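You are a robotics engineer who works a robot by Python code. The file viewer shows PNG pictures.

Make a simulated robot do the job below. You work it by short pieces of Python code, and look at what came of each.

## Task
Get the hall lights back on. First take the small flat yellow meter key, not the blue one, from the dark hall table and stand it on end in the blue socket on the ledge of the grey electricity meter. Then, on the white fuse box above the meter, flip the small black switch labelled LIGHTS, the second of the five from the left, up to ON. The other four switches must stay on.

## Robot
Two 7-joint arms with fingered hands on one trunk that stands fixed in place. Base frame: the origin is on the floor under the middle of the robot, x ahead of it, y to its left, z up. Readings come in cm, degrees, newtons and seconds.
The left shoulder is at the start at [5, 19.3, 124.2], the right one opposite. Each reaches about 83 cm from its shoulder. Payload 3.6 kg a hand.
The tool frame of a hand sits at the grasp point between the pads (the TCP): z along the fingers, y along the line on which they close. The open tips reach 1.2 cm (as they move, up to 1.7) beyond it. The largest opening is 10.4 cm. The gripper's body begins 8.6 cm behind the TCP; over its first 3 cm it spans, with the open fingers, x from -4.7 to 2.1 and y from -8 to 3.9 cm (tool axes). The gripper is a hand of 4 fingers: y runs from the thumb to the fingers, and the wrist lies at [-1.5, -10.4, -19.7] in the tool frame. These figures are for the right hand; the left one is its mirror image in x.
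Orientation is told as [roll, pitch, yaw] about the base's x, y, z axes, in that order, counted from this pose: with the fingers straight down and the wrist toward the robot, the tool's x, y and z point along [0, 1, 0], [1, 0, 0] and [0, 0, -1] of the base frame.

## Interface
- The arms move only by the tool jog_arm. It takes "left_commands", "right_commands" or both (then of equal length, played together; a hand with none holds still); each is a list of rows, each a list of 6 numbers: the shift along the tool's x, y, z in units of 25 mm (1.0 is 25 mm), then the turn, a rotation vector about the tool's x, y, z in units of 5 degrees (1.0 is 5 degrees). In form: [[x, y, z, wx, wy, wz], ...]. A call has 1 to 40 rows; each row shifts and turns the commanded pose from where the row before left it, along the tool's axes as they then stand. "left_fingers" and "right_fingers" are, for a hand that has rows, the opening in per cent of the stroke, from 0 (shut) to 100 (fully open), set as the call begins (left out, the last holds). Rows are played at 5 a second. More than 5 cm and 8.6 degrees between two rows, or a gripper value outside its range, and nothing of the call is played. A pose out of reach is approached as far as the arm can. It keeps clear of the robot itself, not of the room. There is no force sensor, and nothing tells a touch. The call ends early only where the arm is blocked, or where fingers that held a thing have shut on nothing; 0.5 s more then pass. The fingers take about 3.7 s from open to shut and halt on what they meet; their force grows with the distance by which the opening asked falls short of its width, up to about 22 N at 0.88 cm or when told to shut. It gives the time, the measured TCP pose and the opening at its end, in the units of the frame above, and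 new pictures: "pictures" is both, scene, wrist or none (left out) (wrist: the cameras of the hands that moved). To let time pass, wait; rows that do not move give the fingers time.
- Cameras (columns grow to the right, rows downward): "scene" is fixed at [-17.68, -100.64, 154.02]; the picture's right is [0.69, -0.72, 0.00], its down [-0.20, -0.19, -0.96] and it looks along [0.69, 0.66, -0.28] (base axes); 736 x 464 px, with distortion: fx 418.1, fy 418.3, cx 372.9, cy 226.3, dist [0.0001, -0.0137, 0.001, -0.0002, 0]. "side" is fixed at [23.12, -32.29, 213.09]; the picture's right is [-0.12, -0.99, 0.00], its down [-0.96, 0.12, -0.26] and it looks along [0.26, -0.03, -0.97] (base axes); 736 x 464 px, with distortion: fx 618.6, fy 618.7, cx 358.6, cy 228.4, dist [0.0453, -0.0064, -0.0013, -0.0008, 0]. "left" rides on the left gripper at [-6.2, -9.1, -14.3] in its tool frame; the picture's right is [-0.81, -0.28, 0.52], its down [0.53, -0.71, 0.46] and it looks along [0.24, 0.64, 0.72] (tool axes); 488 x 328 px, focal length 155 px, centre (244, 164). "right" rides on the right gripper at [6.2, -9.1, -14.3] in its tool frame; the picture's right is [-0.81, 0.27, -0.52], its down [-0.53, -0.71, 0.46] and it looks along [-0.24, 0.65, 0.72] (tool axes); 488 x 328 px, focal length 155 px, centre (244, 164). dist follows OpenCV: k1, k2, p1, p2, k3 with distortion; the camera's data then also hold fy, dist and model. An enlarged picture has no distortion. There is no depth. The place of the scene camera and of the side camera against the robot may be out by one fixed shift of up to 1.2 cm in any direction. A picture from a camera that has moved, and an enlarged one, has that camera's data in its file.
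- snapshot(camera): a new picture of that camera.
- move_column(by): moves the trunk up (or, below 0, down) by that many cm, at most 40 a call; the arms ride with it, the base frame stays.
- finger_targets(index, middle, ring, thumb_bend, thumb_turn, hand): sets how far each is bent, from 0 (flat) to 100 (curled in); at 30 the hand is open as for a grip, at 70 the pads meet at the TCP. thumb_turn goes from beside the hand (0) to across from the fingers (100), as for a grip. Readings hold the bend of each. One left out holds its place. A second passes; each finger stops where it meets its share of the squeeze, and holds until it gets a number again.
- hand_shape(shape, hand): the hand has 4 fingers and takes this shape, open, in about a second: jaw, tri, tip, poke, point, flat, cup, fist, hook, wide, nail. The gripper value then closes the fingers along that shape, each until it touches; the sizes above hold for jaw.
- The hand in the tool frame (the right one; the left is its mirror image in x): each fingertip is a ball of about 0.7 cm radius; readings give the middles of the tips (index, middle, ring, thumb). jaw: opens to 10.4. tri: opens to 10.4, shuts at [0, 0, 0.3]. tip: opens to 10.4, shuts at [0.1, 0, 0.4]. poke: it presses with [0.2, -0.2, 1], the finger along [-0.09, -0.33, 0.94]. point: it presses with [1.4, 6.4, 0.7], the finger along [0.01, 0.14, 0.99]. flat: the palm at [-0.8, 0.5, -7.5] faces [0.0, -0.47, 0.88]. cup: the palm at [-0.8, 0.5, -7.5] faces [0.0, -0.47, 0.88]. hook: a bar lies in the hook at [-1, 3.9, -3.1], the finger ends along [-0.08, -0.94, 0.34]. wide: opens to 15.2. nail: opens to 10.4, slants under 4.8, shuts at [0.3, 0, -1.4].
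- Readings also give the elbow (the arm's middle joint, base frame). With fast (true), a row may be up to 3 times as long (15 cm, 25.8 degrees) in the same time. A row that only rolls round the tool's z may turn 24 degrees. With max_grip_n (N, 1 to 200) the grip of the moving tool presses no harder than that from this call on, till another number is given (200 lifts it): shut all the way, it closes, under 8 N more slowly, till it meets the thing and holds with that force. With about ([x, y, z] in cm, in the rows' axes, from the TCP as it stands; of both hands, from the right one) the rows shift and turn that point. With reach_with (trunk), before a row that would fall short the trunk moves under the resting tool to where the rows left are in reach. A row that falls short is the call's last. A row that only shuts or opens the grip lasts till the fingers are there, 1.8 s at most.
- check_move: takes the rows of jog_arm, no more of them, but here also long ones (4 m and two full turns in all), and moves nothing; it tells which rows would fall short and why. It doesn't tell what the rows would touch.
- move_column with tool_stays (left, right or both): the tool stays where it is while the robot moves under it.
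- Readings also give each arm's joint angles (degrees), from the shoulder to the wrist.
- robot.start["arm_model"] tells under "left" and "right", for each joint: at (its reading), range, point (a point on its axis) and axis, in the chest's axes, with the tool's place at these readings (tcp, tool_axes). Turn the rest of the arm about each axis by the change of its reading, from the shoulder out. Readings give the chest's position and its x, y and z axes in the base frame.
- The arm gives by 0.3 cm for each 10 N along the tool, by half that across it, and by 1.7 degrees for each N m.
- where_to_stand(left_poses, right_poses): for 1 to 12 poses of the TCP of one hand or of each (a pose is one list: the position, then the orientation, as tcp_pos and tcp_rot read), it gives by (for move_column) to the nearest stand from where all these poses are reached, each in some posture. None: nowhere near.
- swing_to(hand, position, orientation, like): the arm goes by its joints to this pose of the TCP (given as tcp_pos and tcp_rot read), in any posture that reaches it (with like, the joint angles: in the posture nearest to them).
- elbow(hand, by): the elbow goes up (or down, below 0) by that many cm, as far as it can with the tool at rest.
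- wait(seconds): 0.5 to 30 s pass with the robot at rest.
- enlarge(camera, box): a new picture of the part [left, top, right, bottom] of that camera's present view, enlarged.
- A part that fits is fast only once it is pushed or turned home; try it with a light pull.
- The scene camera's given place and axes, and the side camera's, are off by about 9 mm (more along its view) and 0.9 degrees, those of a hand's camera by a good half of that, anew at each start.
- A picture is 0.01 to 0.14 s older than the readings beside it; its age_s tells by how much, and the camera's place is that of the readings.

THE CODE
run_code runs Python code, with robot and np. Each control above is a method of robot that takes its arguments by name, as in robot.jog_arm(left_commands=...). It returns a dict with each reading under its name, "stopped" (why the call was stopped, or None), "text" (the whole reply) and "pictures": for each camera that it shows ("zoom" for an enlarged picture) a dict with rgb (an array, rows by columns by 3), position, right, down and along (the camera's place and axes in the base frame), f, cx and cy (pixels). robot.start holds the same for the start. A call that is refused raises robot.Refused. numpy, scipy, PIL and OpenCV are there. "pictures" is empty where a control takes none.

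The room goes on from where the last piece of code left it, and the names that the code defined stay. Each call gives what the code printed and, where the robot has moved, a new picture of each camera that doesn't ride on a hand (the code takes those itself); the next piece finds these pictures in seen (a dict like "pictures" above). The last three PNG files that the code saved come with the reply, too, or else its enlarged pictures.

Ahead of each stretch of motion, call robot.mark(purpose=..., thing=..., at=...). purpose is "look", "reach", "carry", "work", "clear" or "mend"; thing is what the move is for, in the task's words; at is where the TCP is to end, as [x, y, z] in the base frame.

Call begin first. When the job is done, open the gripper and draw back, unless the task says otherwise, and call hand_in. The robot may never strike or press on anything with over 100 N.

Request:
begin()

```text
The code runs in /workdir/runs/start0.
time_s: 0.0
left_tcp_pos: [35.36, -3.36, 149.27]
left_tcp_rot: [-0.2, -0.1, 0.1]
left_grip_width: 10.39
left_shape: jaw
left_bend: [30.0, 30.0, 30.0, 30.0, 97.0]
left_fingertips: [[-0.6, 5.79, 0.26], [1.17, 5.92, 0.4], [2.76, 5.93, -0.05], [0.05, -5.89, 0.15]]
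left_joint angles: [166.5, 6.9, -72.4, 66.4, -79.4, 115.2, -115.1]
left_elbow: [21.64, 20.09, 150.6]
right_tcp_pos: [23.42, -34.95, 152.39]
right_tcp_rot: [0.1, 0.0, 0.0]
right_grip_width: 10.39
right_shape: jaw
right_bend: [30.0, 30.0, 30.0, 30.0, 97.0]
right_fingertips: [[0.62, 5.87, 0.23], [-1.12, 5.86, 0.38], [-2.8, 5.93, 0.03], [-0.04, -5.91, 0.19]]
right_joint angles: [41.8, 135.9, 34.1, 74.0, 131.4, -109.5, 12.0]
right_elbow: [-1.29, -39.95, 147.3]
trunk travel left (down, up): [-46.9, 6.7]
chest position: [3.1, -0.08, 124.94]
chest axes: [[0.9361, 0.0002, -0.3517], [-0.0002, 1.0, 0.0], [0.3517, 0.0001, 0.9361]]
at 0 s; pictures: scene, side
```

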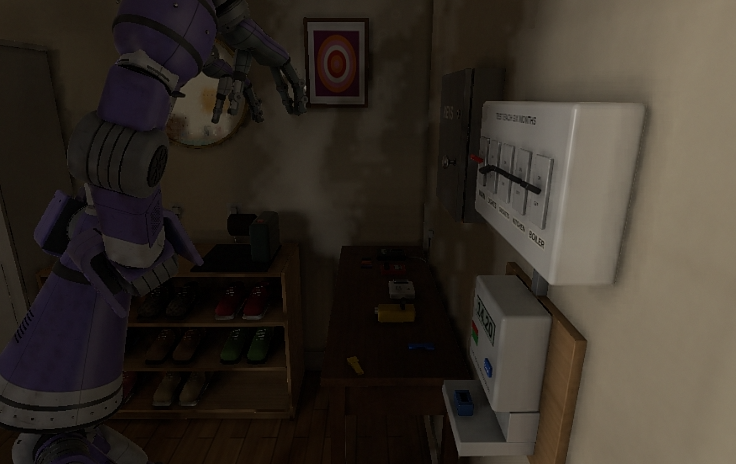

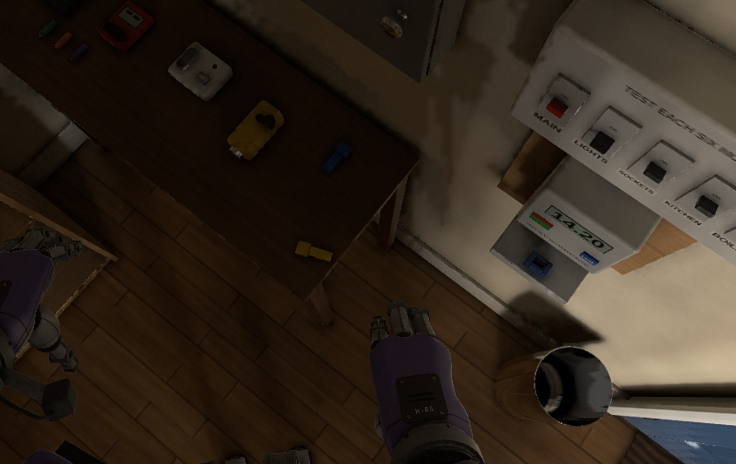

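```python
from PIL import Image
import cv2, json
print(robot.start.keys())
print(robot.start['arm_model'])
def show(p,name,gain=1.0,gamma=0.6):
    a=p['rgb'].astype(float)/255
    a=np.clip(a*gain,0,1)**gamma
    Image.fromarray((a*255).astype(np.uint8)).save(name)
Z={}
def enl(cam,box,name,gain=1.3,gamma=0.65):
    r=robot.enlarge(camera=cam,box=box)
    p=r['pictures']['zoom']; Z[name]=p
    show(p,name+'.png',gain,gamma)
    print(name,{k:v for k,v in p.items() if k!='rgb'},p['rgb'].shape)
    return p
enl('side',[274,222,354,282],'k_side')
enl('scene',[320,340,400,400],'k_scene')
enl('side',[485,205,605,305],'s_side')
```

```text
dict_keys(['stopped', 'text', 'time_s', 'left_tcp_pos', 'left_tcp_rot', 'left_grip_width', 'left_shape', 'left_bend', 'left_fingertips', 'left_joint angles', 'left_elbow', 'right_tcp_pos', 'right_tcp_rot', 'right_grip_width', 'right_shape', 'right_bend', 'right_fingertips', 'right_joint angles', 'right_elbow', 'trunk travel left (down, up)', 'chest position', 'chest axes', 'pictures', 'arm_model'])
{'left': {'at': [166.52, 6.9, -72.37, 66.4, -79.45, 115.16, -115.1], 'range': [[-66.0, 170.0], [-23.0, 147.0], [-147.0, 147.0], [2.0, 144.0], [-164.0, 164.0], [-115.0, 115.0], [-172.0, 172.0]], 'point': [[2.0, 12.46, 0.0], [2.0, 19.26, 0.0], [4.17, 20.39, 9.04], [8.44, 20.25, 30.65], [7.96, 14.13, 38.12], [4.97, -1.9, 48.95], [9.62, -1.91, 46.01]], 'axis': [[0.0, -1.0, 0.0], [-0.9724, 0.0, 0.2332], [-0.2315, -0.1202, -0.9654], [0.9353, -0.3007, -0.1868], [0.1527, 0.8188, -0.5533], [0.4852, 0.4256, 0.7638], [-0.8442, 0.0005, 0.536]], 'slides': [False, False, False, False, False, False, False], 'tcp': [21.69, -3.42, 34.16], 'tool_axes': [[-0.0005, 1.0, -0.0017], [0.9361, 0.0011, 0.3516], [0.3516, -0.0014, -0.9361]]}, 'right': {'at': [41.76, 135.87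, 34.11, 73.99, 131.37, -109.49, 12.02], 'range': [[-66.0, 170.0], [-23.0, 147.0], [-147.0, 147.0], [2.0, 144.0], [-164.0, 164.0], [-115.0, 115.0], [-172.0, 172.0]], 'point': [[2.0, -12.46, 0.0], [2.0, -19.26, 0.0], [-2.48, -25.78, 5.01], [-11.87, -39.81, 19.16], [-11.55, -40.29, 28.81], [-7.4, -36.48, 47.56], [-2.76, -36.47, 44.62]], 'axis': [[0.0, -1.0, 0.0], [-0.7459, 0.0, -0.666], [-0.478, -0.6963, 0.5354], [-0.8023, 0.5943, 0.0565], [0.2118, 0.1948, 0.9577], [0.1114, -0.9784, 0.1744], [0.8446, 0.0007, -0.5354]], 'slides': [False, False, False, False, False, False, False], 'tcp': [9.32, -34.96, 32.79], 'tool_axes': [[0.0002, 1.0, 0.0016], [0.9359, -0.0007, 0.3523], [0.3523, 0.0014, -0.9359]]}}
k_side {'position': array([ 23.12, -32.29, 213.09]), 'right': array([-0.122 , -0.9925,  0.    ]), 'down': array([-0.9591,  0.1179, -0.2574]), 'along': array([ 0.2555, -0.0314, -0.9663]), 'f': 4751.5, 'cx': 710.1, 'cy': 48.9, 'age_s': 0.045} (461, 736, 3)
k_scene {'position': array([ -17.68, -100.64,  154.02]), 'right': array([ 0.6908, -0.7231,  0.    ]), 'down': array([-0.2004, -0.1915, -0.9608]), 'along': array([ 0.6947,  0.6637, -0.2772]), 'f': 3213.2, 'cx': 466.9, 'cy': -872.5, 'age_s': 0.046} (461, 736, 3)
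s_side {'position': array([ 23.12, -32.29, 213.09]), 'right': array([-0.122 , -0.9925,  0.    ]), 'down': array([-0.9591,  0.1179, -0.2574]), 'along': array([ 0.2555, -0.0314, -0.9663]), 'f': 2856.4, 'cx': -489.0, 'cy': 107.4, 'age_s': 0.045} (461, 736, 3)
at 0 s; pictures: k_side.png, k_scene.png, s_side.png
```

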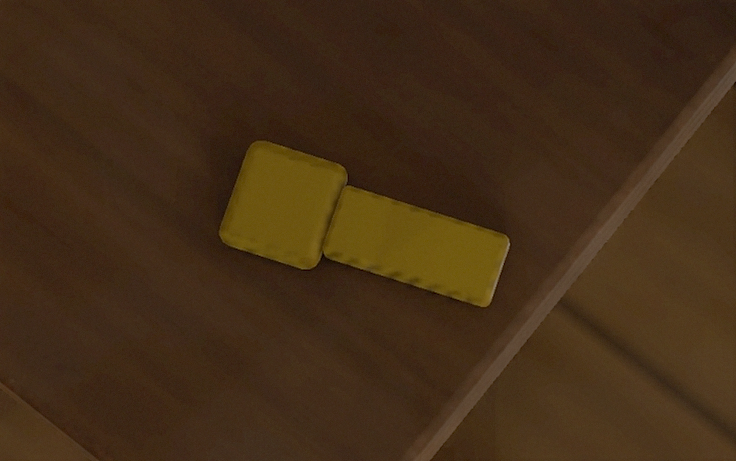

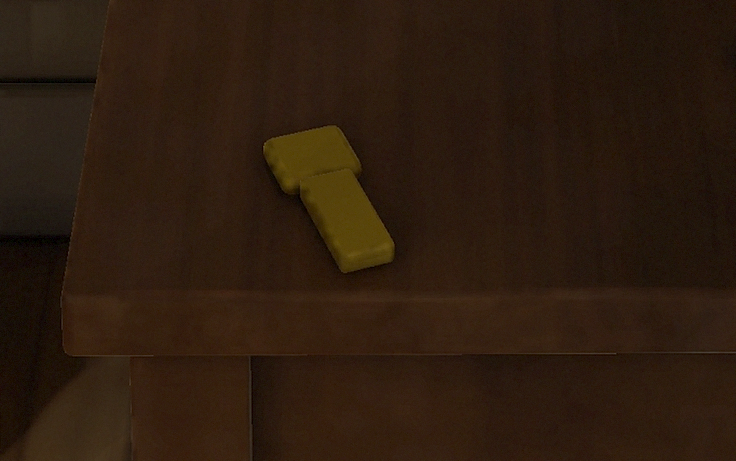

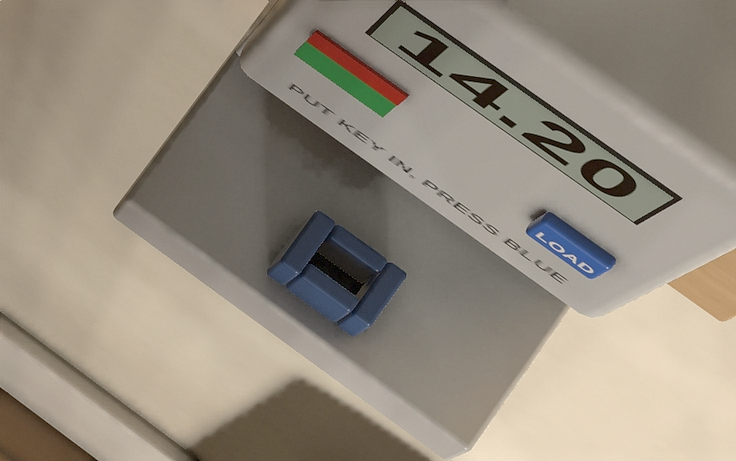

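```python
enl('scene',[425,370,515,430],'s_scene')
enl('scene',[465,120,565,250],'f_scene')
enl('side',[520,70,680,200],'f_side')
```

```text
s_scene {'position': array([ -17.68, -100.64,  154.02]), 'right': array([ 0.6908, -0.7231,  0.    ]), 'down': array([-0.2004, -0.1915, -0.9608]), 'along': array([ 0.6947,  0.6637, -0.2772]), 'f': 3204.2, 'cx': -376.9, 'cy': -1099.9, 'age_s': 0.046} (461, 736, 3)
f_scene {'position': array([ -17.68, -100.64,  154.02]), 'right': array([ 0.6908, -0.7231,  0.    ]), 'down': array([-0.2004, -0.1915, -0.9608]), 'along': array([ 0.6947,  0.6637, -0.2772]), 'f': 1479.8, 'cx': -135.7, 'cy': 376.9, 'age_s': 0.046} (461, 736, 3)
f_side {'position': array([ 23.12, -32.29, 213.09]), 'right': array([-0.122 , -0.9925,  0.    ]), 'down': array([-0.9591,  0.1179, -0.2574]), 'along': array([ 0.2555, -0.0314, -0.9663]), 'f': 2201.8, 'cx': -483.9, 'cy': 559.9, 'age_s': 0.045} (461, 736, 3)
at 0 s; pictures: s_scene.png, f_scene.png, f_side.png
```

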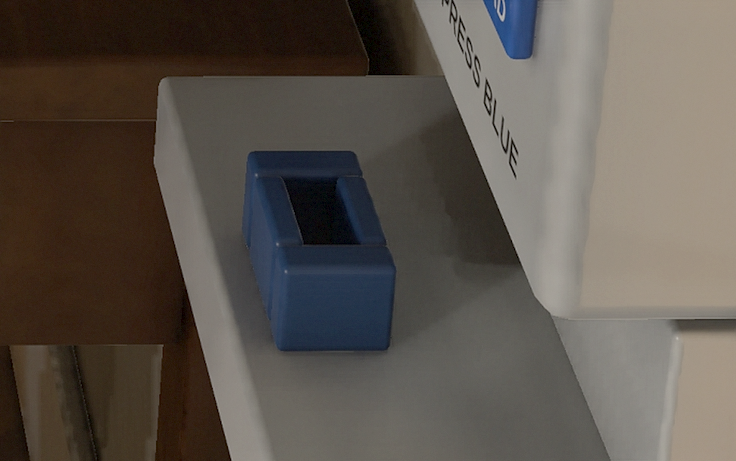

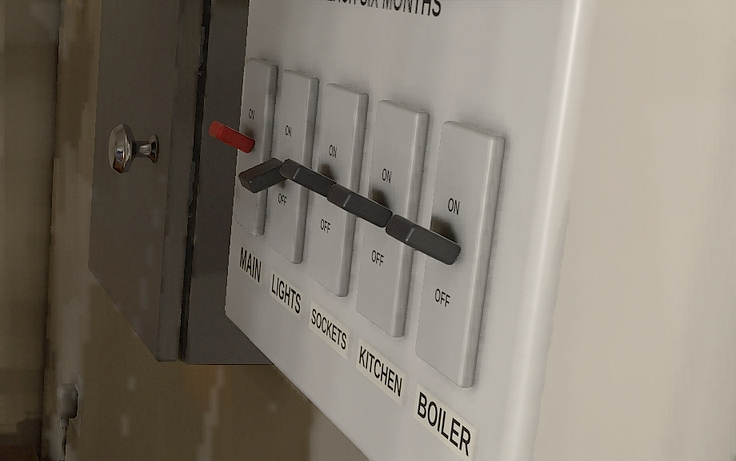

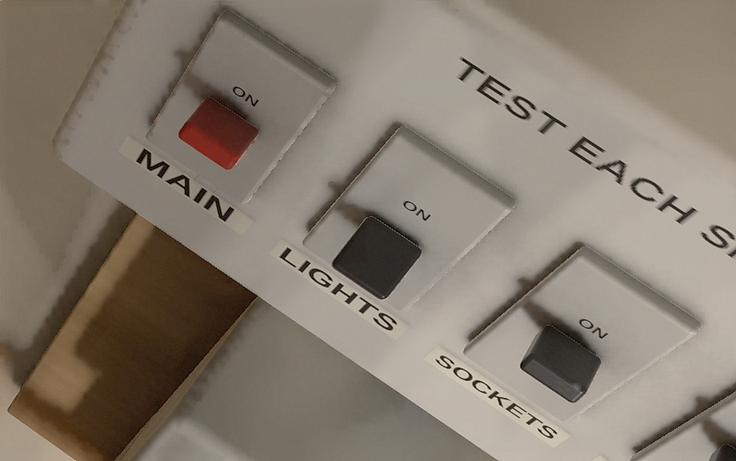

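```python
enl('scene',[400,240,620,464],'m_scene')
enl('side',[513,244,563,284],'s_side2')
for c in ['scene','side']:
    p=robot.snapshot(camera=c)['pictures'][c]; Z[c]=p
    print({k:v for k,v in p.items() if k!='rgb'})
show(Z['side'],'side.png',1.5,0.6)
```

```text
m_scene {'position': array([ -17.68, -100.64,  154.02]), 'right': array([ 0.6908, -0.7231,  0.    ]), 'down': array([-0.2004, -0.1915, -0.9608]), 'along': array([ 0.6947,  0.6637, -0.2772]), 'f': 856.2, 'cx': 85.7, 'cy': -27.9, 'age_s': 0.046} (461, 736, 3)
s_side2 {'position': array([ 23.12, -32.29, 213.09]), 'right': array([-0.122 , -0.9925,  0.    ]), 'down': array([-0.9591,  0.1179, -0.2574]), 'along': array([ 0.2555, -0.0314, -0.9663]), 'f': 7146.7, 'cx': -1698.2, 'cy': -180.4, 'age_s': 0.045} (461, 736, 3)
{'position': array([ -17.68, -100.64,  154.02]), 'right': array([ 0.6908, -0.7231,  0.    ]), 'down': array([-0.2004, -0.1915, -0.9608]), 'along': array([ 0.6947,  0.6637, -0.2772]), 'f': 418.1, 'cx': 372.9, 'cy': 226.3, 'fy': 418.3, 'dist': array([ 0.0001, -0.0137,  0.001 , -0.0002,  0.    ]), 'model': 'radial', 'age_s': 0.046}
{'position': array([ 23.12, -32.29, 213.09]), 'right': array([-0.122 , -0.9925,  0.    ]), 'down': array([-0.9591,  0.1179, -0.2574]), 'along': array([ 0.2555, -0.0314, -0.9663]), 'f': 618.6, 'cx': 358.6, 'cy': 228.4, 'fy': 618.7, 'dist': array([ 0.0453, -0.0064, -0.0013, -0.0008,  0.    ]), 'model': 'radial', 'age_s': 0.045}
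at 0 s; pictures: m_scene.png, s_side2.png, side.png
```

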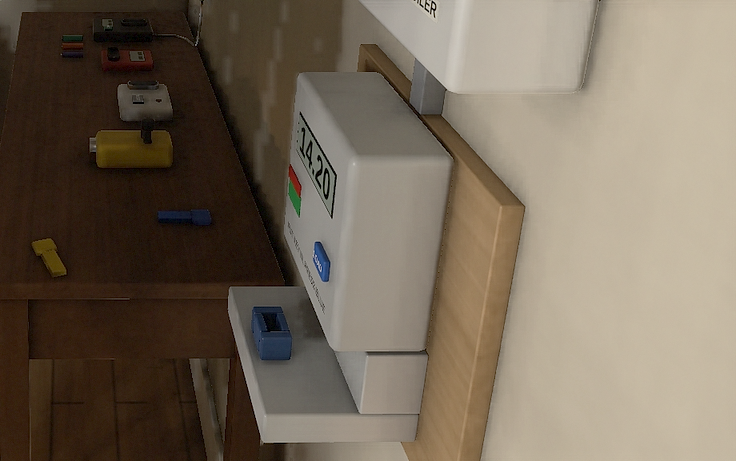

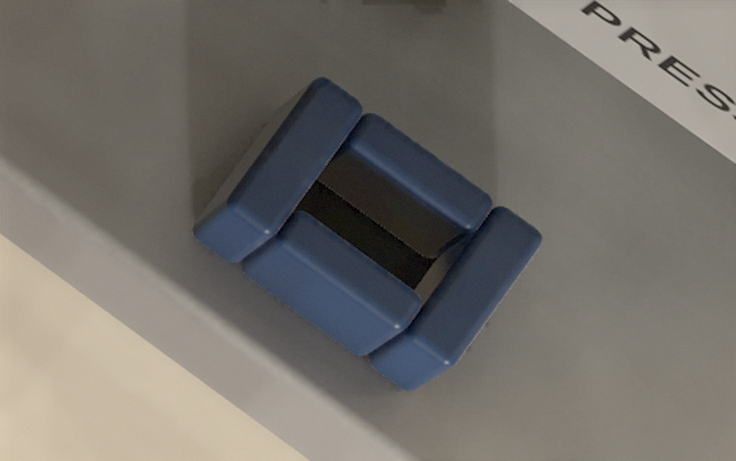

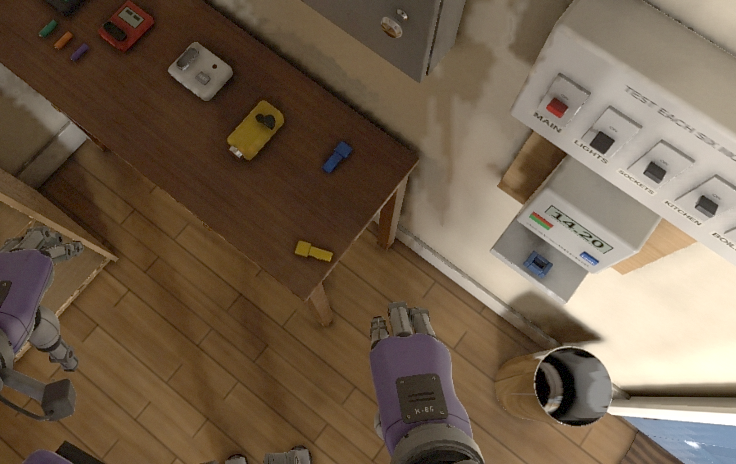

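```python
np.set_printoptions(precision=2,suppress=True)
def ray(p,u,v):
    if 'dist' in p and p['dist'] is not None:
        K=np.array([[p['f'],0,p['cx']],[0,p.get('fy',p['f']),p['cy']],[0,0,1]])
        x,y=cv2.undistortPoints(np.array([[[u,v]]],float),K,np.array(p['dist']))[0,0]
    else:
        x=(u-p['cx'])/p['f'];y=(v-p['cy'])/p['f']
    d=np.array(p['along'])+x*np.array(p['right'])+y*np.array(p['down'])
    return np.array(p['position'],float),d/np.linalg.norm(d)
def tri(*obs):
    A=np.zeros((3,3));b=np.zeros(3);rs=[]
    for n,u,v in obs:
        o,d=ray(Z[n] if isinstance(n,str) else n,u,v);M=np.eye(3)-np.outer(d,d);A+=M;b+=M@o;rs.append((o,M))
    X=np.linalg.solve(A,b)
    return X,np.array([np.linalg.norm(M@(X-o)) for o,M in rs])
def onz(n,u,v,z):
    o,d=ray(Z[n] if isinstance(n,str) else n,u,v);return o+d*(z-o[2])/d[2]
def proj(p,X):
    p=Z[p] if isinstance(p,str) else p
    d=np.array(X,float)-p['position'];z=d@p['along']
    return np.array([p['cx']+p['f']*(d@p['right'])/z,p['cy']+p['f']*(d@p['down'])/z]).T
pts={
'key head far-left':[('k_side',220,240),('k_scene',264,141)],
'key head far-right':[('k_side',254,140),('k_scene',339,125)],
'key tip left':[('k_side',490,306),('k_scene',341,258)],
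'key tip right':[('k_side',510,237),('k_scene',394,246)],
'sock near-wallside':[('s_side2',542,234),('s_scene',395,264)],
'sock near-roomside':[('s_side2',449,366),('s_scene',284,267)],
'sock far-wallside':[('s_side2',324,77),('s_scene',356,152)],
'sock far-roomside':[('s_side2',228,205),('s_scene',250,153)],
'ledge far corner':[('s_side',116,207),('s_scene',163,78)],
'ledge near corner':[('s_side',470,450),('m_scene',266,416)],
'meter low near':[('s_side',594,316),('s_scene',555,318)],
'lights plate top R':[('f_side',516,203),('f_scene',311,77)],
'lights plate top L':[('f_side',398,127),('f_scene',285,70)],
'sockets plate top R':[('f_side',698,328),('f_scene',360,94)],
'main plate top L':[('f_side',223,10),('f_scene',249,59)],
'lights tip':[('f_side',358,281),('f_scene',243,180)],
'main tip':[('f_side',218,128),('f_scene',217,124)],
'sock tip':[('f_side',561,360),('f_scene',291,163)],
'table corner':[('side',305,298),('k_scene',63,292)],
'blue key':[('side',337,157),('m_scene',186,215)],
}
P={}
for k,o in pts.items():
    P[k],e=tri(*o);print(k,P[k],e)
for c in ['left','right']:
    p=robot.snapshot(camera=c)['pictures'][c]; Z[c+'0']=p
    print({k:v for k,v in p.items() if k!='rgb'})
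    show(p,c+'.png',1.5,0.6)
```

```text
key head far-left [ 53.43 -22.24  83.89] [0.06 0.06]
key head far-right [ 56.18 -23.45  83.82] [0.07 0.07]
key tip left [ 50.59 -29.44  83.82] [0.15 0.15]
key tip right [ 52.49 -30.2   83.72] [0.16 0.16]
sock near-wallside [ 41.18 -69.98 102.23] [0.29 0.29]
sock near-roomside [ 39.29 -68.13 102.21] [0.28 0.28]
sock far-wallside [ 44.13 -67.11 102.16] [0.26 0.26]
sock far-roomside [ 42.28 -65.21 102.15] [0.25 0.25]
ledge far corner [ 45.96 -59.94  99.6 ] [0.01 0.01]
ledge near corner [ 34.22 -71.91  99.69] [0.31 0.31]
meter low near [ 38.06 -75.49 105.8 ] [0.32 0.32]
lights plate top R [ 47.88 -67.17 148.4 ] [0.18 0.18]
lights plate top L [ 50.97 -64.12 148.36] [0.13 0.13]
sockets plate top R [ 43.12 -71.92 148.23] [0.17 0.17]
main plate top L [ 55.72 -59.39 148.42] [0.11 0.11]
lights tip [ 47.76 -64.04 143.21] [0.13 0.13]
main tip [ 52.91 -59.51 145.25] [0.27 0.27]
sock tip [ 43.45 -68.97 145.06] [0.34 0.34]
table corner [ 43.4  -23.19  83.14] [0.46 0.46]
blue key [ 74.17 -33.68  83.82] [0.07 0.07]
{'position': array([ 26.26,  -9.65, 163.69]), 'right': array([-0.28, -0.81, -0.52]), 'down': array([-0.71,  0.53, -0.46]), 'along': array([ 0.64,  0.24, -0.73]), 'f': 154.9, 'cx': 244.0, 'cy': 164.0, 'age_s': 0.053}
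{'position': array([ 14.29, -28.83, 166.59]), 'right': array([ 0.27, -0.81,  0.52]), 'down': array([-0.71, -0.53, -0.46]), 'along': array([ 0.65, -0.24, -0.72]), 'f': 154.9, 'cx': 244.0, 'cy': 164.0, 'age_s': 0.048}
at 0 s; pictures: left.png, right.png
```

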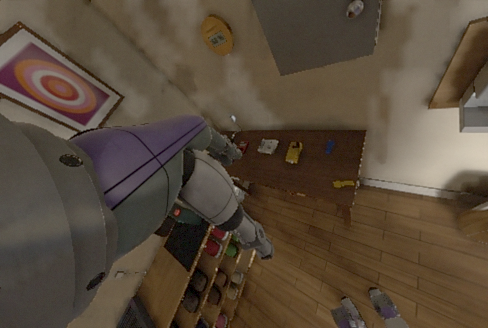

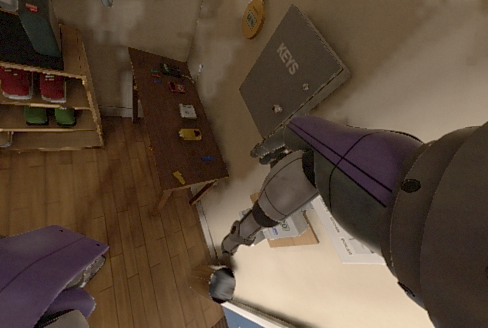

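```python
def crop(n,box,name,s=4,gain=1.5,gamma=0.6,marks=None):
    p=Z[n] if isinstance(n,str) else n
    a=p['rgb'][box[1]:box[3],box[0]:box[2]].astype(float)/255
    a=(np.clip(a*gain,0,1)**gamma*255).astype(np.uint8)
    a=cv2.resize(a,None,fx=s,fy=s,interpolation=cv2.INTER_CUBIC)
    if marks is not None:
        for m in marks:
            cv2.drawMarker(a,(int((m[0]-box[0]+.5)*s),int((m[1]-box[1]+.5)*s)),(0,255,0),cv2.MARKER_CROSS,9,1)
    Image.fromarray(a).save(name+'.png')
crop('k_scene',[240,110,420,290],'c1',5,gain=2.2)
enl('scene',[200,50,320,130],'h_scene',gain=2.5)
enl('side',[350,290,460,360],'h_side',gain=2.5)
```

```text
h_scene {'position': array([ -17.68, -100.64,  154.02]), 'right': array([ 0.69, -0.72,  0.  ]), 'down': array([-0.2 , -0.19, -0.96]), 'along': array([ 0.69,  0.66, -0.28]), 'f': 2395.6, 'cx': 1015.9, 'cy': 1012.7, 'age_s': 0.046} (461, 736, 3)
h_side {'position': array([ 23.12, -32.29, 213.09]), 'right': array([-0.12, -0.99,  0.  ]), 'down': array([-0.96,  0.12, -0.26]), 'along': array([ 0.26, -0.03, -0.97]), 'f': 4079.1, 'cx': 62.1, 'cy': -405.9, 'age_s': 0.045} (461, 736, 3)
at 0 s; pictures: c1.png, h_scene.png, h_side.png
```

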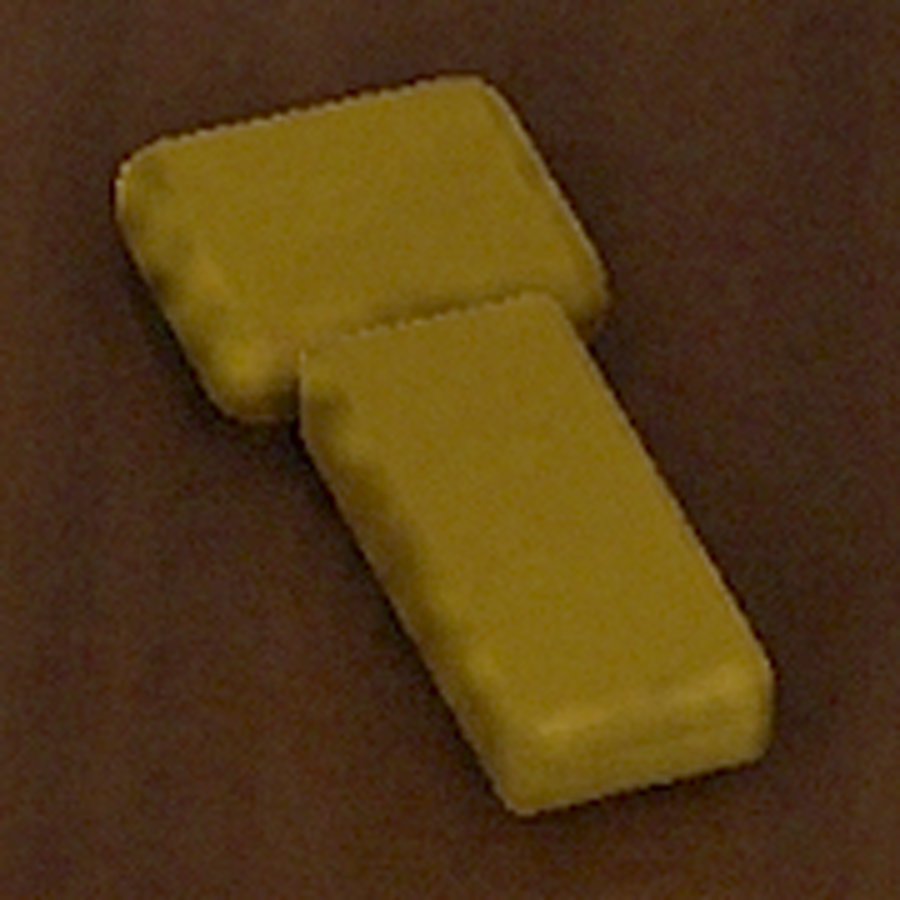

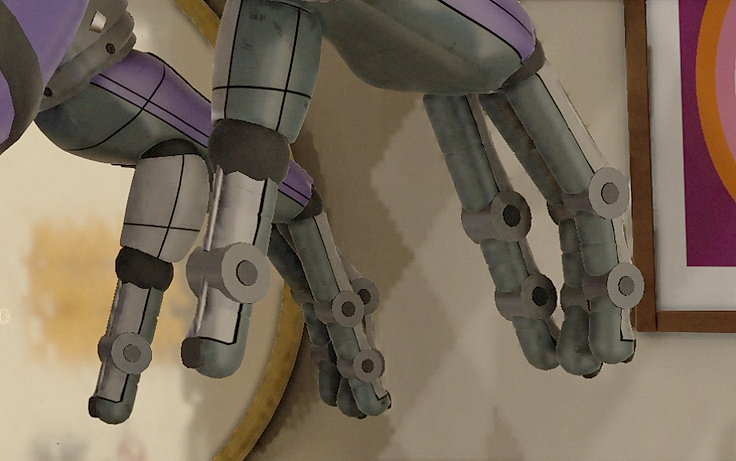

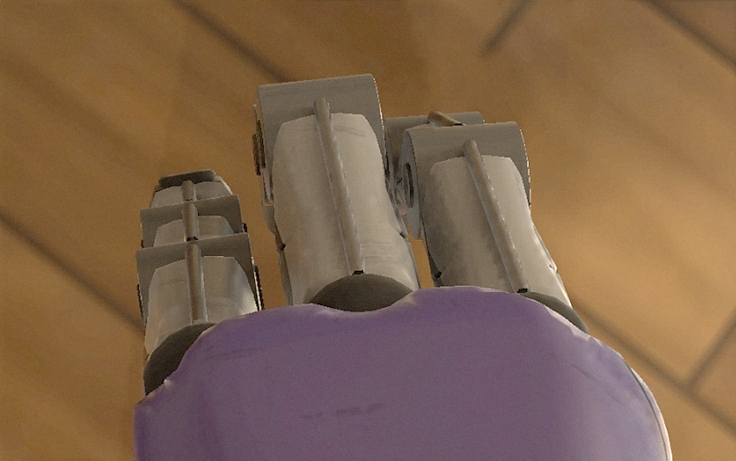

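```python
from scipy.spatial.transform import Rotation as Rot, Slerp
R0=np.array([[0,1,0],[1,0,0],[0,0,-1.]]).T
def r2R(r): return Rot.from_euler('xyz',r,degrees=True).as_matrix()@R0
def R2r(R): return Rot.from_matrix(R@R0.T).as_euler('xyz',degrees=True)
S=robot.start
def pose(S,h='right'): return np.array(S[h+'_tcp_pos']),r2R(S[h+'_tcp_rot'])
def tips(S,h='right'):
    p,R=pose(S,h); return p+np.array(S[h+'_fingertips'])@R.T
m=np.vstack([proj('h_scene',tips(S)),proj('h_scene',tips(S,'left'))]);print(m)
crop('h_scene',[0,0,736,461],'c1',1,2.5,marks=m)
m=proj('h_side',tips(S));print(m)
crop('h_side',[0,0,736,461],'c2',1,2.5,marks=m)
m=proj('right0',tips(S));print(m)
crop('right0',[180,100,360,280],'c3',4,2.5,marks=m)
zt=83.85
hc=onz('k_side',284,205,zt); tp=onz('k_side',500,271,zt)
b=(tp-hc);print(hc,tp,np.linalg.norm(b));b/=np.linalg.norm(b);print(b,np.degrees(np.arctan2(b[1],b[0])))
up=np.array([0,0,1.]);nw=np.array([1,-1,0])/2**.5
def Rgrasp(al,b):
    a=np.radians(al);z=-up*np.cos(a)+b*np.sin(a);x=-(b*np.cos(a)+up*np.sin(a));return np.array([x,np.cross(z,x),z]).T
def Rins(al,nw):
    a=np.radians(al);z=nw*np.cos(a)-up*np.sin(a);x=up*np.cos(a)+nw*np.sin(a);return np.array([x,np.cross(z,x),z]).T
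for al in [0,15,30]:
    g=list(hc)+list(R2r(Rgrasp(al,b)));i=[41.7,-67.6,106]+list(R2r(Rins(al,nw)));i2=[41.7,-67.6,111]+i[3:]
    print(al,np.array(g),np.array(i))
    for ps in ([g],[i,i2],[g,i,i2]):
        print(robot.where_to_stand(right_poses=[[float(v) for v in q] for q in ps])['text'])
```

```text
[[534.57 381.62]
 [566.91 387.53]
 [600.36 377.  ]
 [206.13 387.77]
 [356.94 438.63]
 [338.41 440.59]
 [318.99 429.37]
 [ 98.5  445.57]]
[[ 147.81  236.13]
 [ 263.61  223.53]
 [ 376.47  202.36]
 [ 300.78 1065.35]]
[[252.17 155.48]
 [261.34 162.74]
 [272.09 167.54]
 [226.92 247.59]]
[ 54.27 -24.14  83.85] [ 51.66 -29.91  83.85] 6.334729188206365
[-0.41 -0.91  0.  ] -114.29551809085311
0 [ 54.27 -24.14  83.85   0.     0.   -24.3 ] [  41.7  -67.6  106.    90.     0.  -135. ]
by: 0.0
by: 0.0
by: 0.0
15 [ 54.27 -24.14  83.85 -15.     0.   -24.3 ] [  41.7  -67.6  106.    75.     0.  -135. ]
by: 0.0
by: 0.0
by: 0.0
30 [ 54.27 -24.14  83.85 -30.     0.   -24.3 ] [  41.7  -67.6  106.    60.     0.  -135. ]
by: -10.0
by: 0.0
by: -10.0
at 0 s; pictures: scene, side, c1.png, c2.png, c3.png
```

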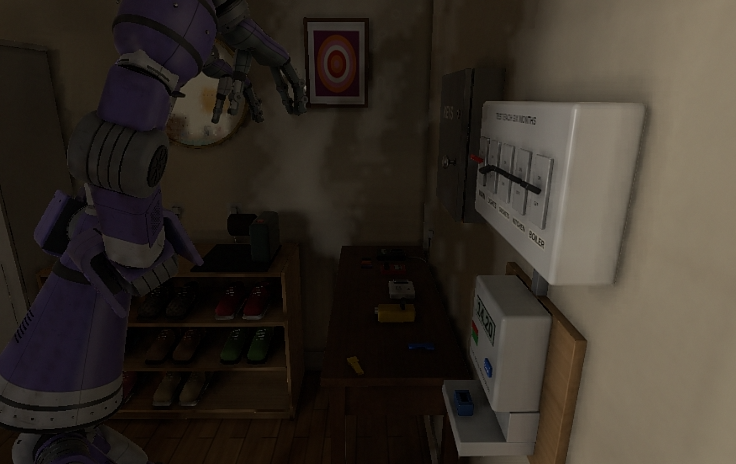

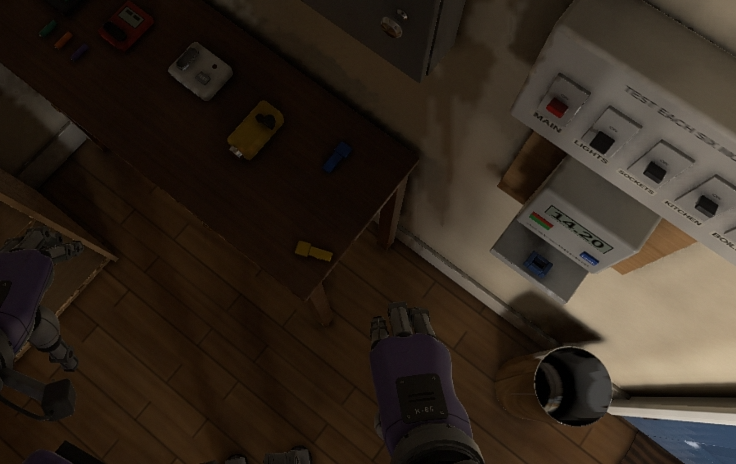

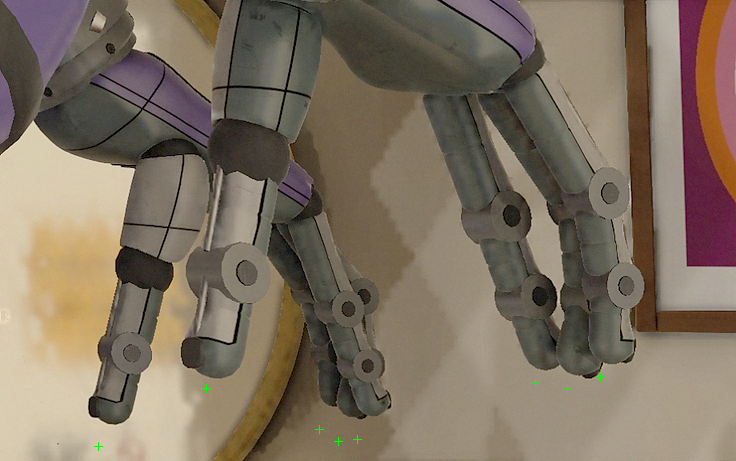

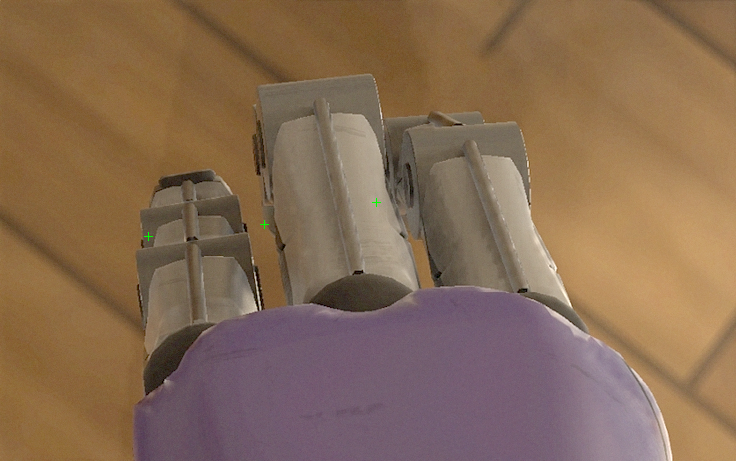

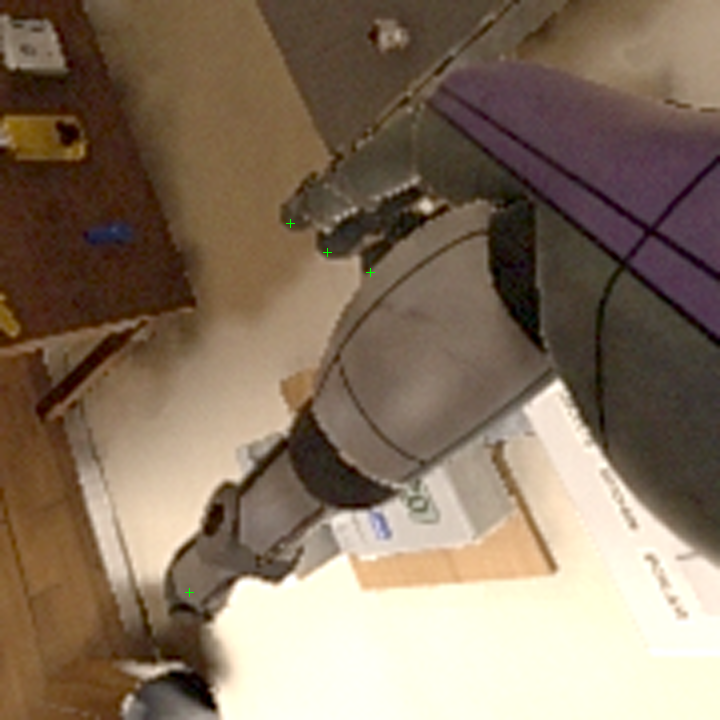

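```python
def rows_from(poses):
    out=[]
    for (p0,A),(p1,B) in zip(poses[:-1],poses[1:]):
        out.append([float(v) for v in list(A.T@(p1-p0)/2.5)+list(np.degrees(Rot.from_matrix(A.T@B).as_rotvec())/5)])
    return out
p0,Rs=pose(S)
for al in [0,15]:
    Rg=Rgrasp(al,b);Ri=Rins(al,nw)
    g=np.array([54,-24,82.5]);s=np.array([41.5,-67.5,105])
    seq=[(p0,Rs),(g+10*up,Rg),(g,Rg),(g+10*up,Rg),(s+6*up-8*nw,Ri),(s+5*up,Ri),(s,Ri),(s-10*nw,Ri)]
    r=robot.check_move(right_commands=rows_from(seq));print(r['text']);print(r.keys())
AM=robot.start['arm_model']['right']
def fk(q,S):
    C=np.array(S['chest axes']).T;c=np.array(S['chest position'])
    T=np.eye(4);pts=[]
    for i in range(7):
        a=np.array(AM['axis'][i]);a/=np.linalg.norm(a);pt=np.array(AM['point'][i])
        pts.append(c+C@(T[:3,:3]@pt+T[:3,3]))
        Rr=Rot.from_rotvec(a*np.radians(q[i]-AM['at'][i])).as_matrix()
        M=np.eye(4);M[:3,:3]=Rr;M[:3,3]=pt-Rr@pt;T=T@M
    return c+C@(T[:3,:3]@AM['tcp']+T[:3,3]),C@T[:3,:3]@np.array(AM['tool_axes']).T,np.array(pts)
from scipy.optimize import least_squares
lo,hi=np.array(AM['range']).T
def ik(p,R,q0,S,w=0.002):
    def f(q):
        pp,RR,_=fk(q,S);return np.r_[pp-p,Rot.from_matrix(RR@R.T).as_rotvec()*30,w*(q-q0)]
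    r=least_squares(f,np.clip(q0,lo+1e-3,hi-1e-3),bounds=(lo,hi));return r.x,np.linalg.norm(r.fun[:6])
print(fk(S['right_joint angles'],S))
rng=np.random.default_rng(0)
for nm,(p,R) in {'g':(g,Rgrasp(0,b)),'i':(s,Rins(0,nw))}.items():
    for k in range(10):
        q,e=ik(p,R,rng.uniform(lo,hi),S)
        if e<0.1: print(nm,q.round(0),fk(q,S)[2][3])
```

```text
right hand would fall short: row 4, 5 (row 4: joint 1, 7 at its end (1 is at the shoulder); short by 16.1 cm and 47.0 degrees; another posture of the arm reaches the last pose; with reach_with the robot looks for a place from which the rows are in reach)
right fingertips at the last pose, as now bent (base frame): [[30.5, -64.8, 105.6], [30.5, -64.9, 103.9], [30.2, -64.6, 102.2], [38.7, -56.4, 105.0]]
dict_keys(['stopped', 'text', 'right hand would fall short', 'right fingertips at the last pose, as now bent (base frame)', 'pictures'])
right hand would fall short: row 2 (row 2: joint 1, 2 at its end (1 is at the shoulder); short by 3.2 cm and 0.0 degrees; another posture of the arm reaches the last pose; with reach_with the robot looks for a place from which the rows are in reach)
right fingertips at the last pose, as now bent (base frame): [[30.6, -64.9, 105.5], [30.3, -64.7, 103.8], [29.7, -64.1, 102.3], [38.7, -56.4, 104.9]]
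dict_keys(['stopped', 'text', 'right hand would fall short', 'right fingertips at the last pose, as now bent (base frame)', 'pictures'])
(array([ 23.34, -35.02, 152.37]), array([[ 0.,  1.,  0.],
       [ 1., -0.,  0.],
       [ 0.,  0., -1.]]), array([[  4.97, -12.54, 124.24],
       [  4.98, -19.34, 124.24],
       [  2.54, -25.86, 130.5 ],
       [ -1.28, -39.88, 147.06],
       [  2.4 , -40.35, 155.98],
       [ 12.88, -36.53, 172.07],
       [ 16.19, -36.52, 167.69]]))
g [ 113.   37. -138.   95.   37.  -51.  118.] [ 31.19 -36.47 123.19]
g [-63. 147.  35.  95.  38. -48. 124.] [ 32.16 -34.92 124.77]
g [ -66.  144.   40.   95. -143.   50.  -60.] [ 31.43 -36.11 123.58]
g [  56.   42.  -54.   95. -163.   74. -109.] [ 20.84 -38.36 105.04]
g [  91.   47. -105.   95. -149.   63.  -82.] [ 26.86 -40.12 115.82]
g [  80.   48.  -88.   95. -153.   67.  -90.] [ 24.89 -40.42 112.37]
g [  37.  -11.   15.   95.  159.   72. -172.] [ 16.6  -13.93  95.65]
i [ 20.  34.  19.  94. -51. -69. 165.] [  7.63 -37.72  99.  ]
i [ 55.  -4.  65.  94. -76. -19. 131.] [ 23.47 -20.    98.95]
i [ 20.  36.  18.  94. 130.  70. -13.] [  7.33 -38.47  99.54]
i [ -44.  117.    8.   94.   20.  -93. -121.] [ 19.2  -47.03 127.78]
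i [ 27.  21.  31.  94. -60. -56. 155.] [ 10.75 -32.07  96.2 ]
i [ 25.  25.  27.  94. 122.  60. -22.] [  9.67 -33.76  96.82]
at 0 s; pictures: scene, side
```

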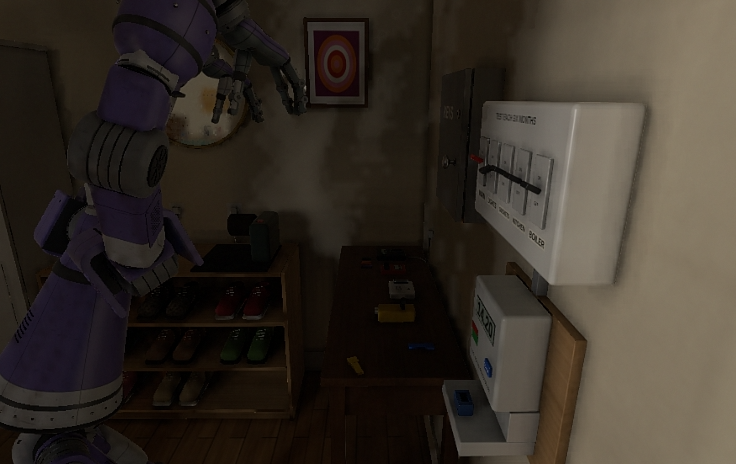

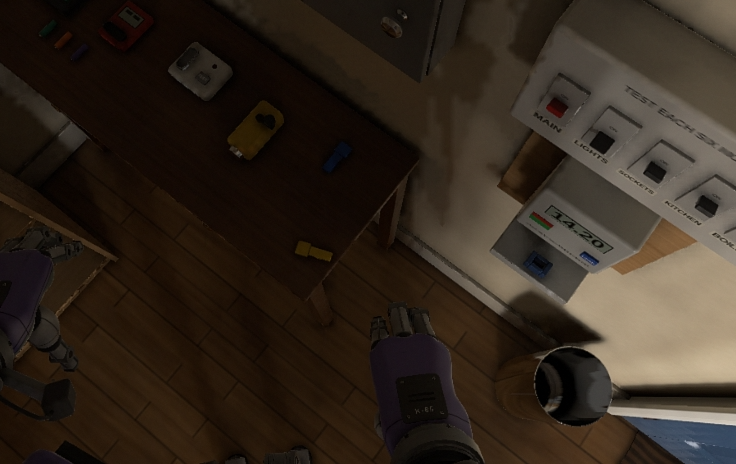

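```python
Rg=Rgrasp(0,b);pre=np.array([54,-24,94.])
q0=np.array(S['right_joint angles'])
for qs in ([56,42,-54,95,17,-74,71],[40,55,-35,100,30,-85,65],[45,30,-30,100,10,-85,55]):
    q1,e=ik(pre,Rg,np.array(qs,float),S);print(q1,e)
    for t in np.linspace(0,1,9):
        p,R,pt=fk(q0+(q1-q0)*t,S);d=(pre-p0)/np.linalg.norm(pre-p0);v=p-p0
        print('  ',p,R2r(R),'elb',pt[3],'n',round(p@nw,1),'dev',round(np.linalg.norm(v-d*(v@d)),1))
```

```text
[ 64.69  45.64 -48.79 107.25  27.24 -89.21  67.64] 0.0002656038524416982
   [ 23.34 -35.02 152.37] [ 0.05 -0.05 -0.  ] elb [ -1.28 -39.88 147.06] n 41.3 dev 0.1
   [ 26.85 -44.26 145.48] [  6.14   3.83 -15.71] elb [ -0.2  -44.35 142.39] n 50.3 dev 10.4
   [ 30.31 -50.85 136.4 ] [  8.07   9.77 -27.84] elb [  1.63 -47.72 137.09] n 57.4 dev 18.6
   [ 33.96 -54.19 126.28] [  6.21  14.98 -36.55] elb [  4.2  -49.82 131.46] n 62.3 dev 23.7
   [ 37.92 -54.15 116.3 ] [  2.23  17.67 -41.72] elb [  7.39 -50.54 125.83] n 65.1 dev 25.6
   [ 42.22 -50.87 107.44] [ -1.69  17.22 -42.86] elb [ 11.06 -49.85 120.5 ] n 65.8 dev 24.0
   [ 46.71 -44.58 100.45] [ -3.79  13.86 -39.82] elb [ 14.98 -47.79 115.75] n 64.6 dev 19.1
   [ 50.92 -35.5   95.85] [ -3.25   8.   -33.23] elb [ 18.93 -44.48 111.79] n 61.1 dev 11.0
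   [ 54. -24.  94.] [  0.   -0.  -24.3] elb [ 22.63 -40.1  108.78] n 55.2 dev 0.0
[ 58.75  41.2  -39.66 107.25  22.75 -92.02  61.62] 0.0003051554578564706
   [ 23.34 -35.02 152.37] [ 0.05 -0.05 -0.  ] elb [ -1.28 -39.88 147.06] n 41.3 dev 0.1
   [ 26.99 -44.28 145.37] [  5.59   3.86 -14.77] elb [  0.09 -44.5  142.26] n 50.4 dev 10.5
   [ 30.56 -50.86 136.2 ] [  7.18   9.64 -26.2 ] elb [  2.14 -47.92 136.75] n 57.6 dev 18.6
   [ 34.21 -54.19 126.01] [  5.24  14.72 -34.4 ] elb [  4.8  -49.97 130.85] n 62.5 dev 23.8
   [ 38.11 -54.15 115.95] [  1.35  17.41 -39.27] elb [  7.98 -50.52 124.87] n 65.2 dev 25.6
   [ 42.3  -50.87 107.02] [ -2.42  17.1  -40.4 ] elb [ 11.5  -49.56 119.14] n 65.9 dev 24.1
   [ 46.68 -44.56 100.  ] [ -4.38  13.89 -37.72] elb [ 15.16 -47.13 113.96] n 64.5 dev 19.2
   [ 50.83 -35.47  95.5 ] [ -3.63   8.11 -31.91] elb [ 18.75 -43.37 109.59] n 61.0 dev 11.1
   [ 54. -24.  94.] [  0.   -0.  -24.3] elb [ 22.01 -38.48 106.2 ] n 55.2 dev 0.0
[ 51.75  32.69 -27.14 107.25  14.78 -95.54  51.26] 0.00017287662697713132
   [ 23.34 -35.02 152.37] [ 0.05 -0.05 -0.  ] elb [ -1.28 -39.88 147.06] n 41.3 dev 0.1
   [ 27.2  -44.48 145.16] [  4.91   3.71 -13.33] elb [  0.49 -44.8  141.94] n 50.7 dev 10.7
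   [ 30.93 -51.11 135.73] [  6.16   9.21 -23.6 ] elb [  2.85 -48.32 135.97] n 58.0 dev 19.0
   [ 34.67 -54.39 125.3 ] [  4.27  14.1  -30.89] elb [  5.69 -50.22 129.49] n 63.0 dev 24.1
   [ 38.55 -54.22 115.04] [  0.66  16.84 -35.16] elb [  8.89 -50.4  122.89] n 65.6 dev 25.9
   [ 42.64 -50.76 106.  ] [ -2.82  16.75 -36.19] elb [ 12.24 -48.84 116.56] n 66.0 dev 24.2
   [ 46.85 -44.28  99.03] [ -4.59  13.78 -34.07] elb [ 15.55 -45.62 110.85] n 64.4 dev 19.2
   [ 50.84 -35.17  94.83] [ -3.76   8.11 -29.62] elb [ 18.6  -40.94 106.08] n 60.8 dev 10.9
   [ 54. -24.  94.] [  0.   -0.  -24.3] elb [ 21.16 -35.06 102.49] n 55.2 dev 0.0
at 0 s; pictures: none, as the robot has not moved
```

```python
pre=np.array([53.5,-23.5,94.])
q1,e=ik(pre,Rg,np.array([58,41,-40,107,22,-92,61.]),S)
robot.mark(purpose='reach',thing='yellow meter key',at=pre.tolist())
S=robot.hand_shape(shape='tri',hand='right');print(S['right_fingertips'],S['right_bend'])
try:
    S=robot.swing_to(hand='right',position=pre.tolist(),orientation=R2r(Rg).tolist(),like=q1.tolist());print(S['text'])
except robot.Refused as e: print('refused',e)
```

```text
[[0.78, 5.84, 0.28], [-0.91, 5.85, 0.44], [-2.53, -0.69, -5.04], [-0.04, -5.91, 0.19]] [31.0, 30.0, 92.0, 30.0, 97.0]
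time_s: 4.4
left_tcp_pos: [35.37, -3.35, 149.27]
left_tcp_rot: [-0.2, -0.1, 0.1]
left_grip_width: 10.39
left_shape: jaw
left_bend: [30.0, 30.0, 30.0, 30.0, 97.0]
left_fingertips: [[-0.6, 5.79, 0.26], [1.17, 5.92, 0.4], [2.76, 5.93, -0.05], [0.05, -5.89, 0.15]]
left_joint angles: [166.6, 6.8, -72.3, 66.3, -79.5, 115.3, -115.1]
left_elbow: [21.71, 20.55, 150.66]
right_tcp_pos: [53.44, -23.5, 93.94]
right_tcp_rot: [-0.3, -0.1, -24.3]
right_grip_width: 10.23
right_shape: tri
right_bend: [31.0, 30.0, 95.0, 30.0, 97.0]
right_fingertips: [[0.78, 5.84, 0.28], [-0.91, 5.85, 0.44], [-2.45, -0.69, -5.48], [0.01, -5.98, 0.25]]
right_joint angles: [56.7, 39.4, -37.1, 108.5, 20.7, -93.9, 60.1]
right_elbow: [21.52, -37.79, 105.33]
trunk travel left (down, up): [-46.9, 6.7]
chest position: [3.12, -0.07, 124.9]
chest axes: [[0.9358, 0.0, -0.3525], [0.0, 1.0, -0.0001], [0.3525, 0.0001, 0.9358]]
at 4 s; pictures: scene, side
```

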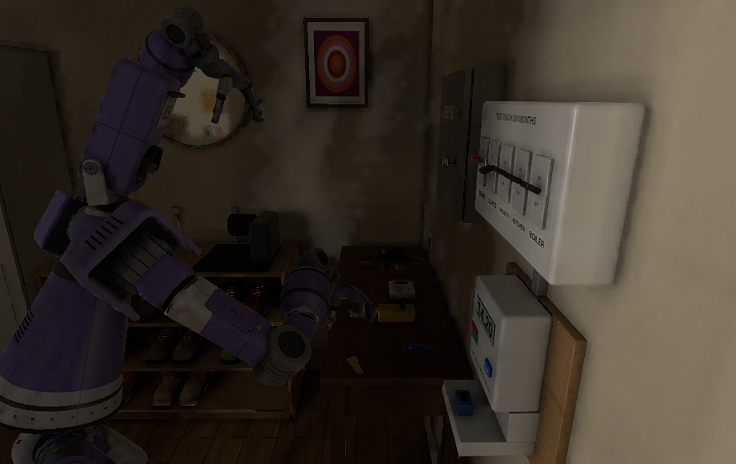

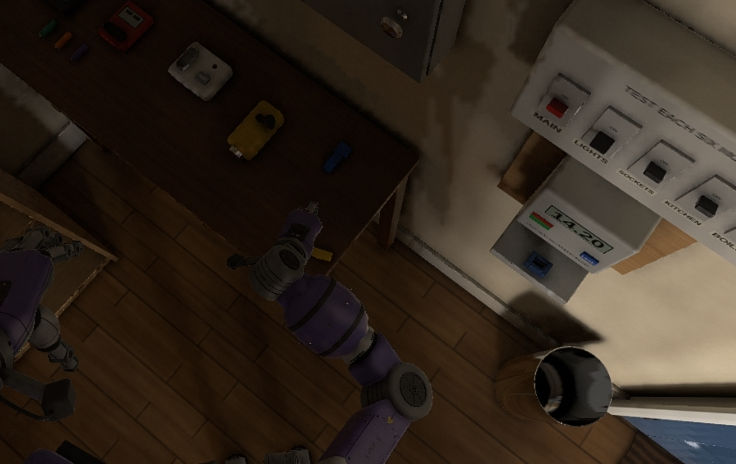

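```python
ST={'0':robot.start,'1':S}
enl('scene',[310,280,400,340],'h1_scene',gain=2.5)
m=proj('h1_scene',tips(S));print(m)
crop('h1_scene',[100,100,600,461],'c1',2,3,marks=m)
enl('side',[270,190,350,270],'h1_side',gain=2.5)
m=proj('h1_side',tips(S));print(m)
crop('h1_side',[150,0,600,461],'c2',2,3,marks=m)
Z['right1']=robot.snapshot(camera='right')['pictures']['right']
m=proj('right1',tips(S));print(m)
crop('right1',[0,0,488,328],'c3',2,2,marks=m)
```

```text
h1_scene {'position': array([ -17.68, -100.64,  154.02]), 'right': array([ 0.69, -0.72,  0.  ]), 'down': array([-0.2 , -0.19, -0.96]), 'along': array([ 0.69,  0.66, -0.28]), 'f': 3213.2, 'cx': 505.4, 'cy': -412.3, 'age_s': 0.021} (461, 736, 3)
[[464.56 340.82]
 [481.47 365.76]
 [324.18 271.54]
 [165.14 412.55]]
h1_side {'position': array([ 23.12, -32.29, 213.09]), 'right': array([-0.12, -0.99,  0.  ]), 'down': array([-0.96,  0.12, -0.26]), 'along': array([ 0.26, -0.03, -0.97]), 'f': 3562.4, 'cx': 647.5, 'cy': 221.1, 'age_s': 0.054} (461, 736, 3)
[[320.08 137.57]
 [366.45 152.33]
 [333.14 298.87]
 [230.51 461.96]]
[[251.18 155.95]
 [260.14 163.  ]
 [297.86 193.92]
 [225.76 250.07]]
at 4 s; pictures: h1_side.png, c2.png, c3.png
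```

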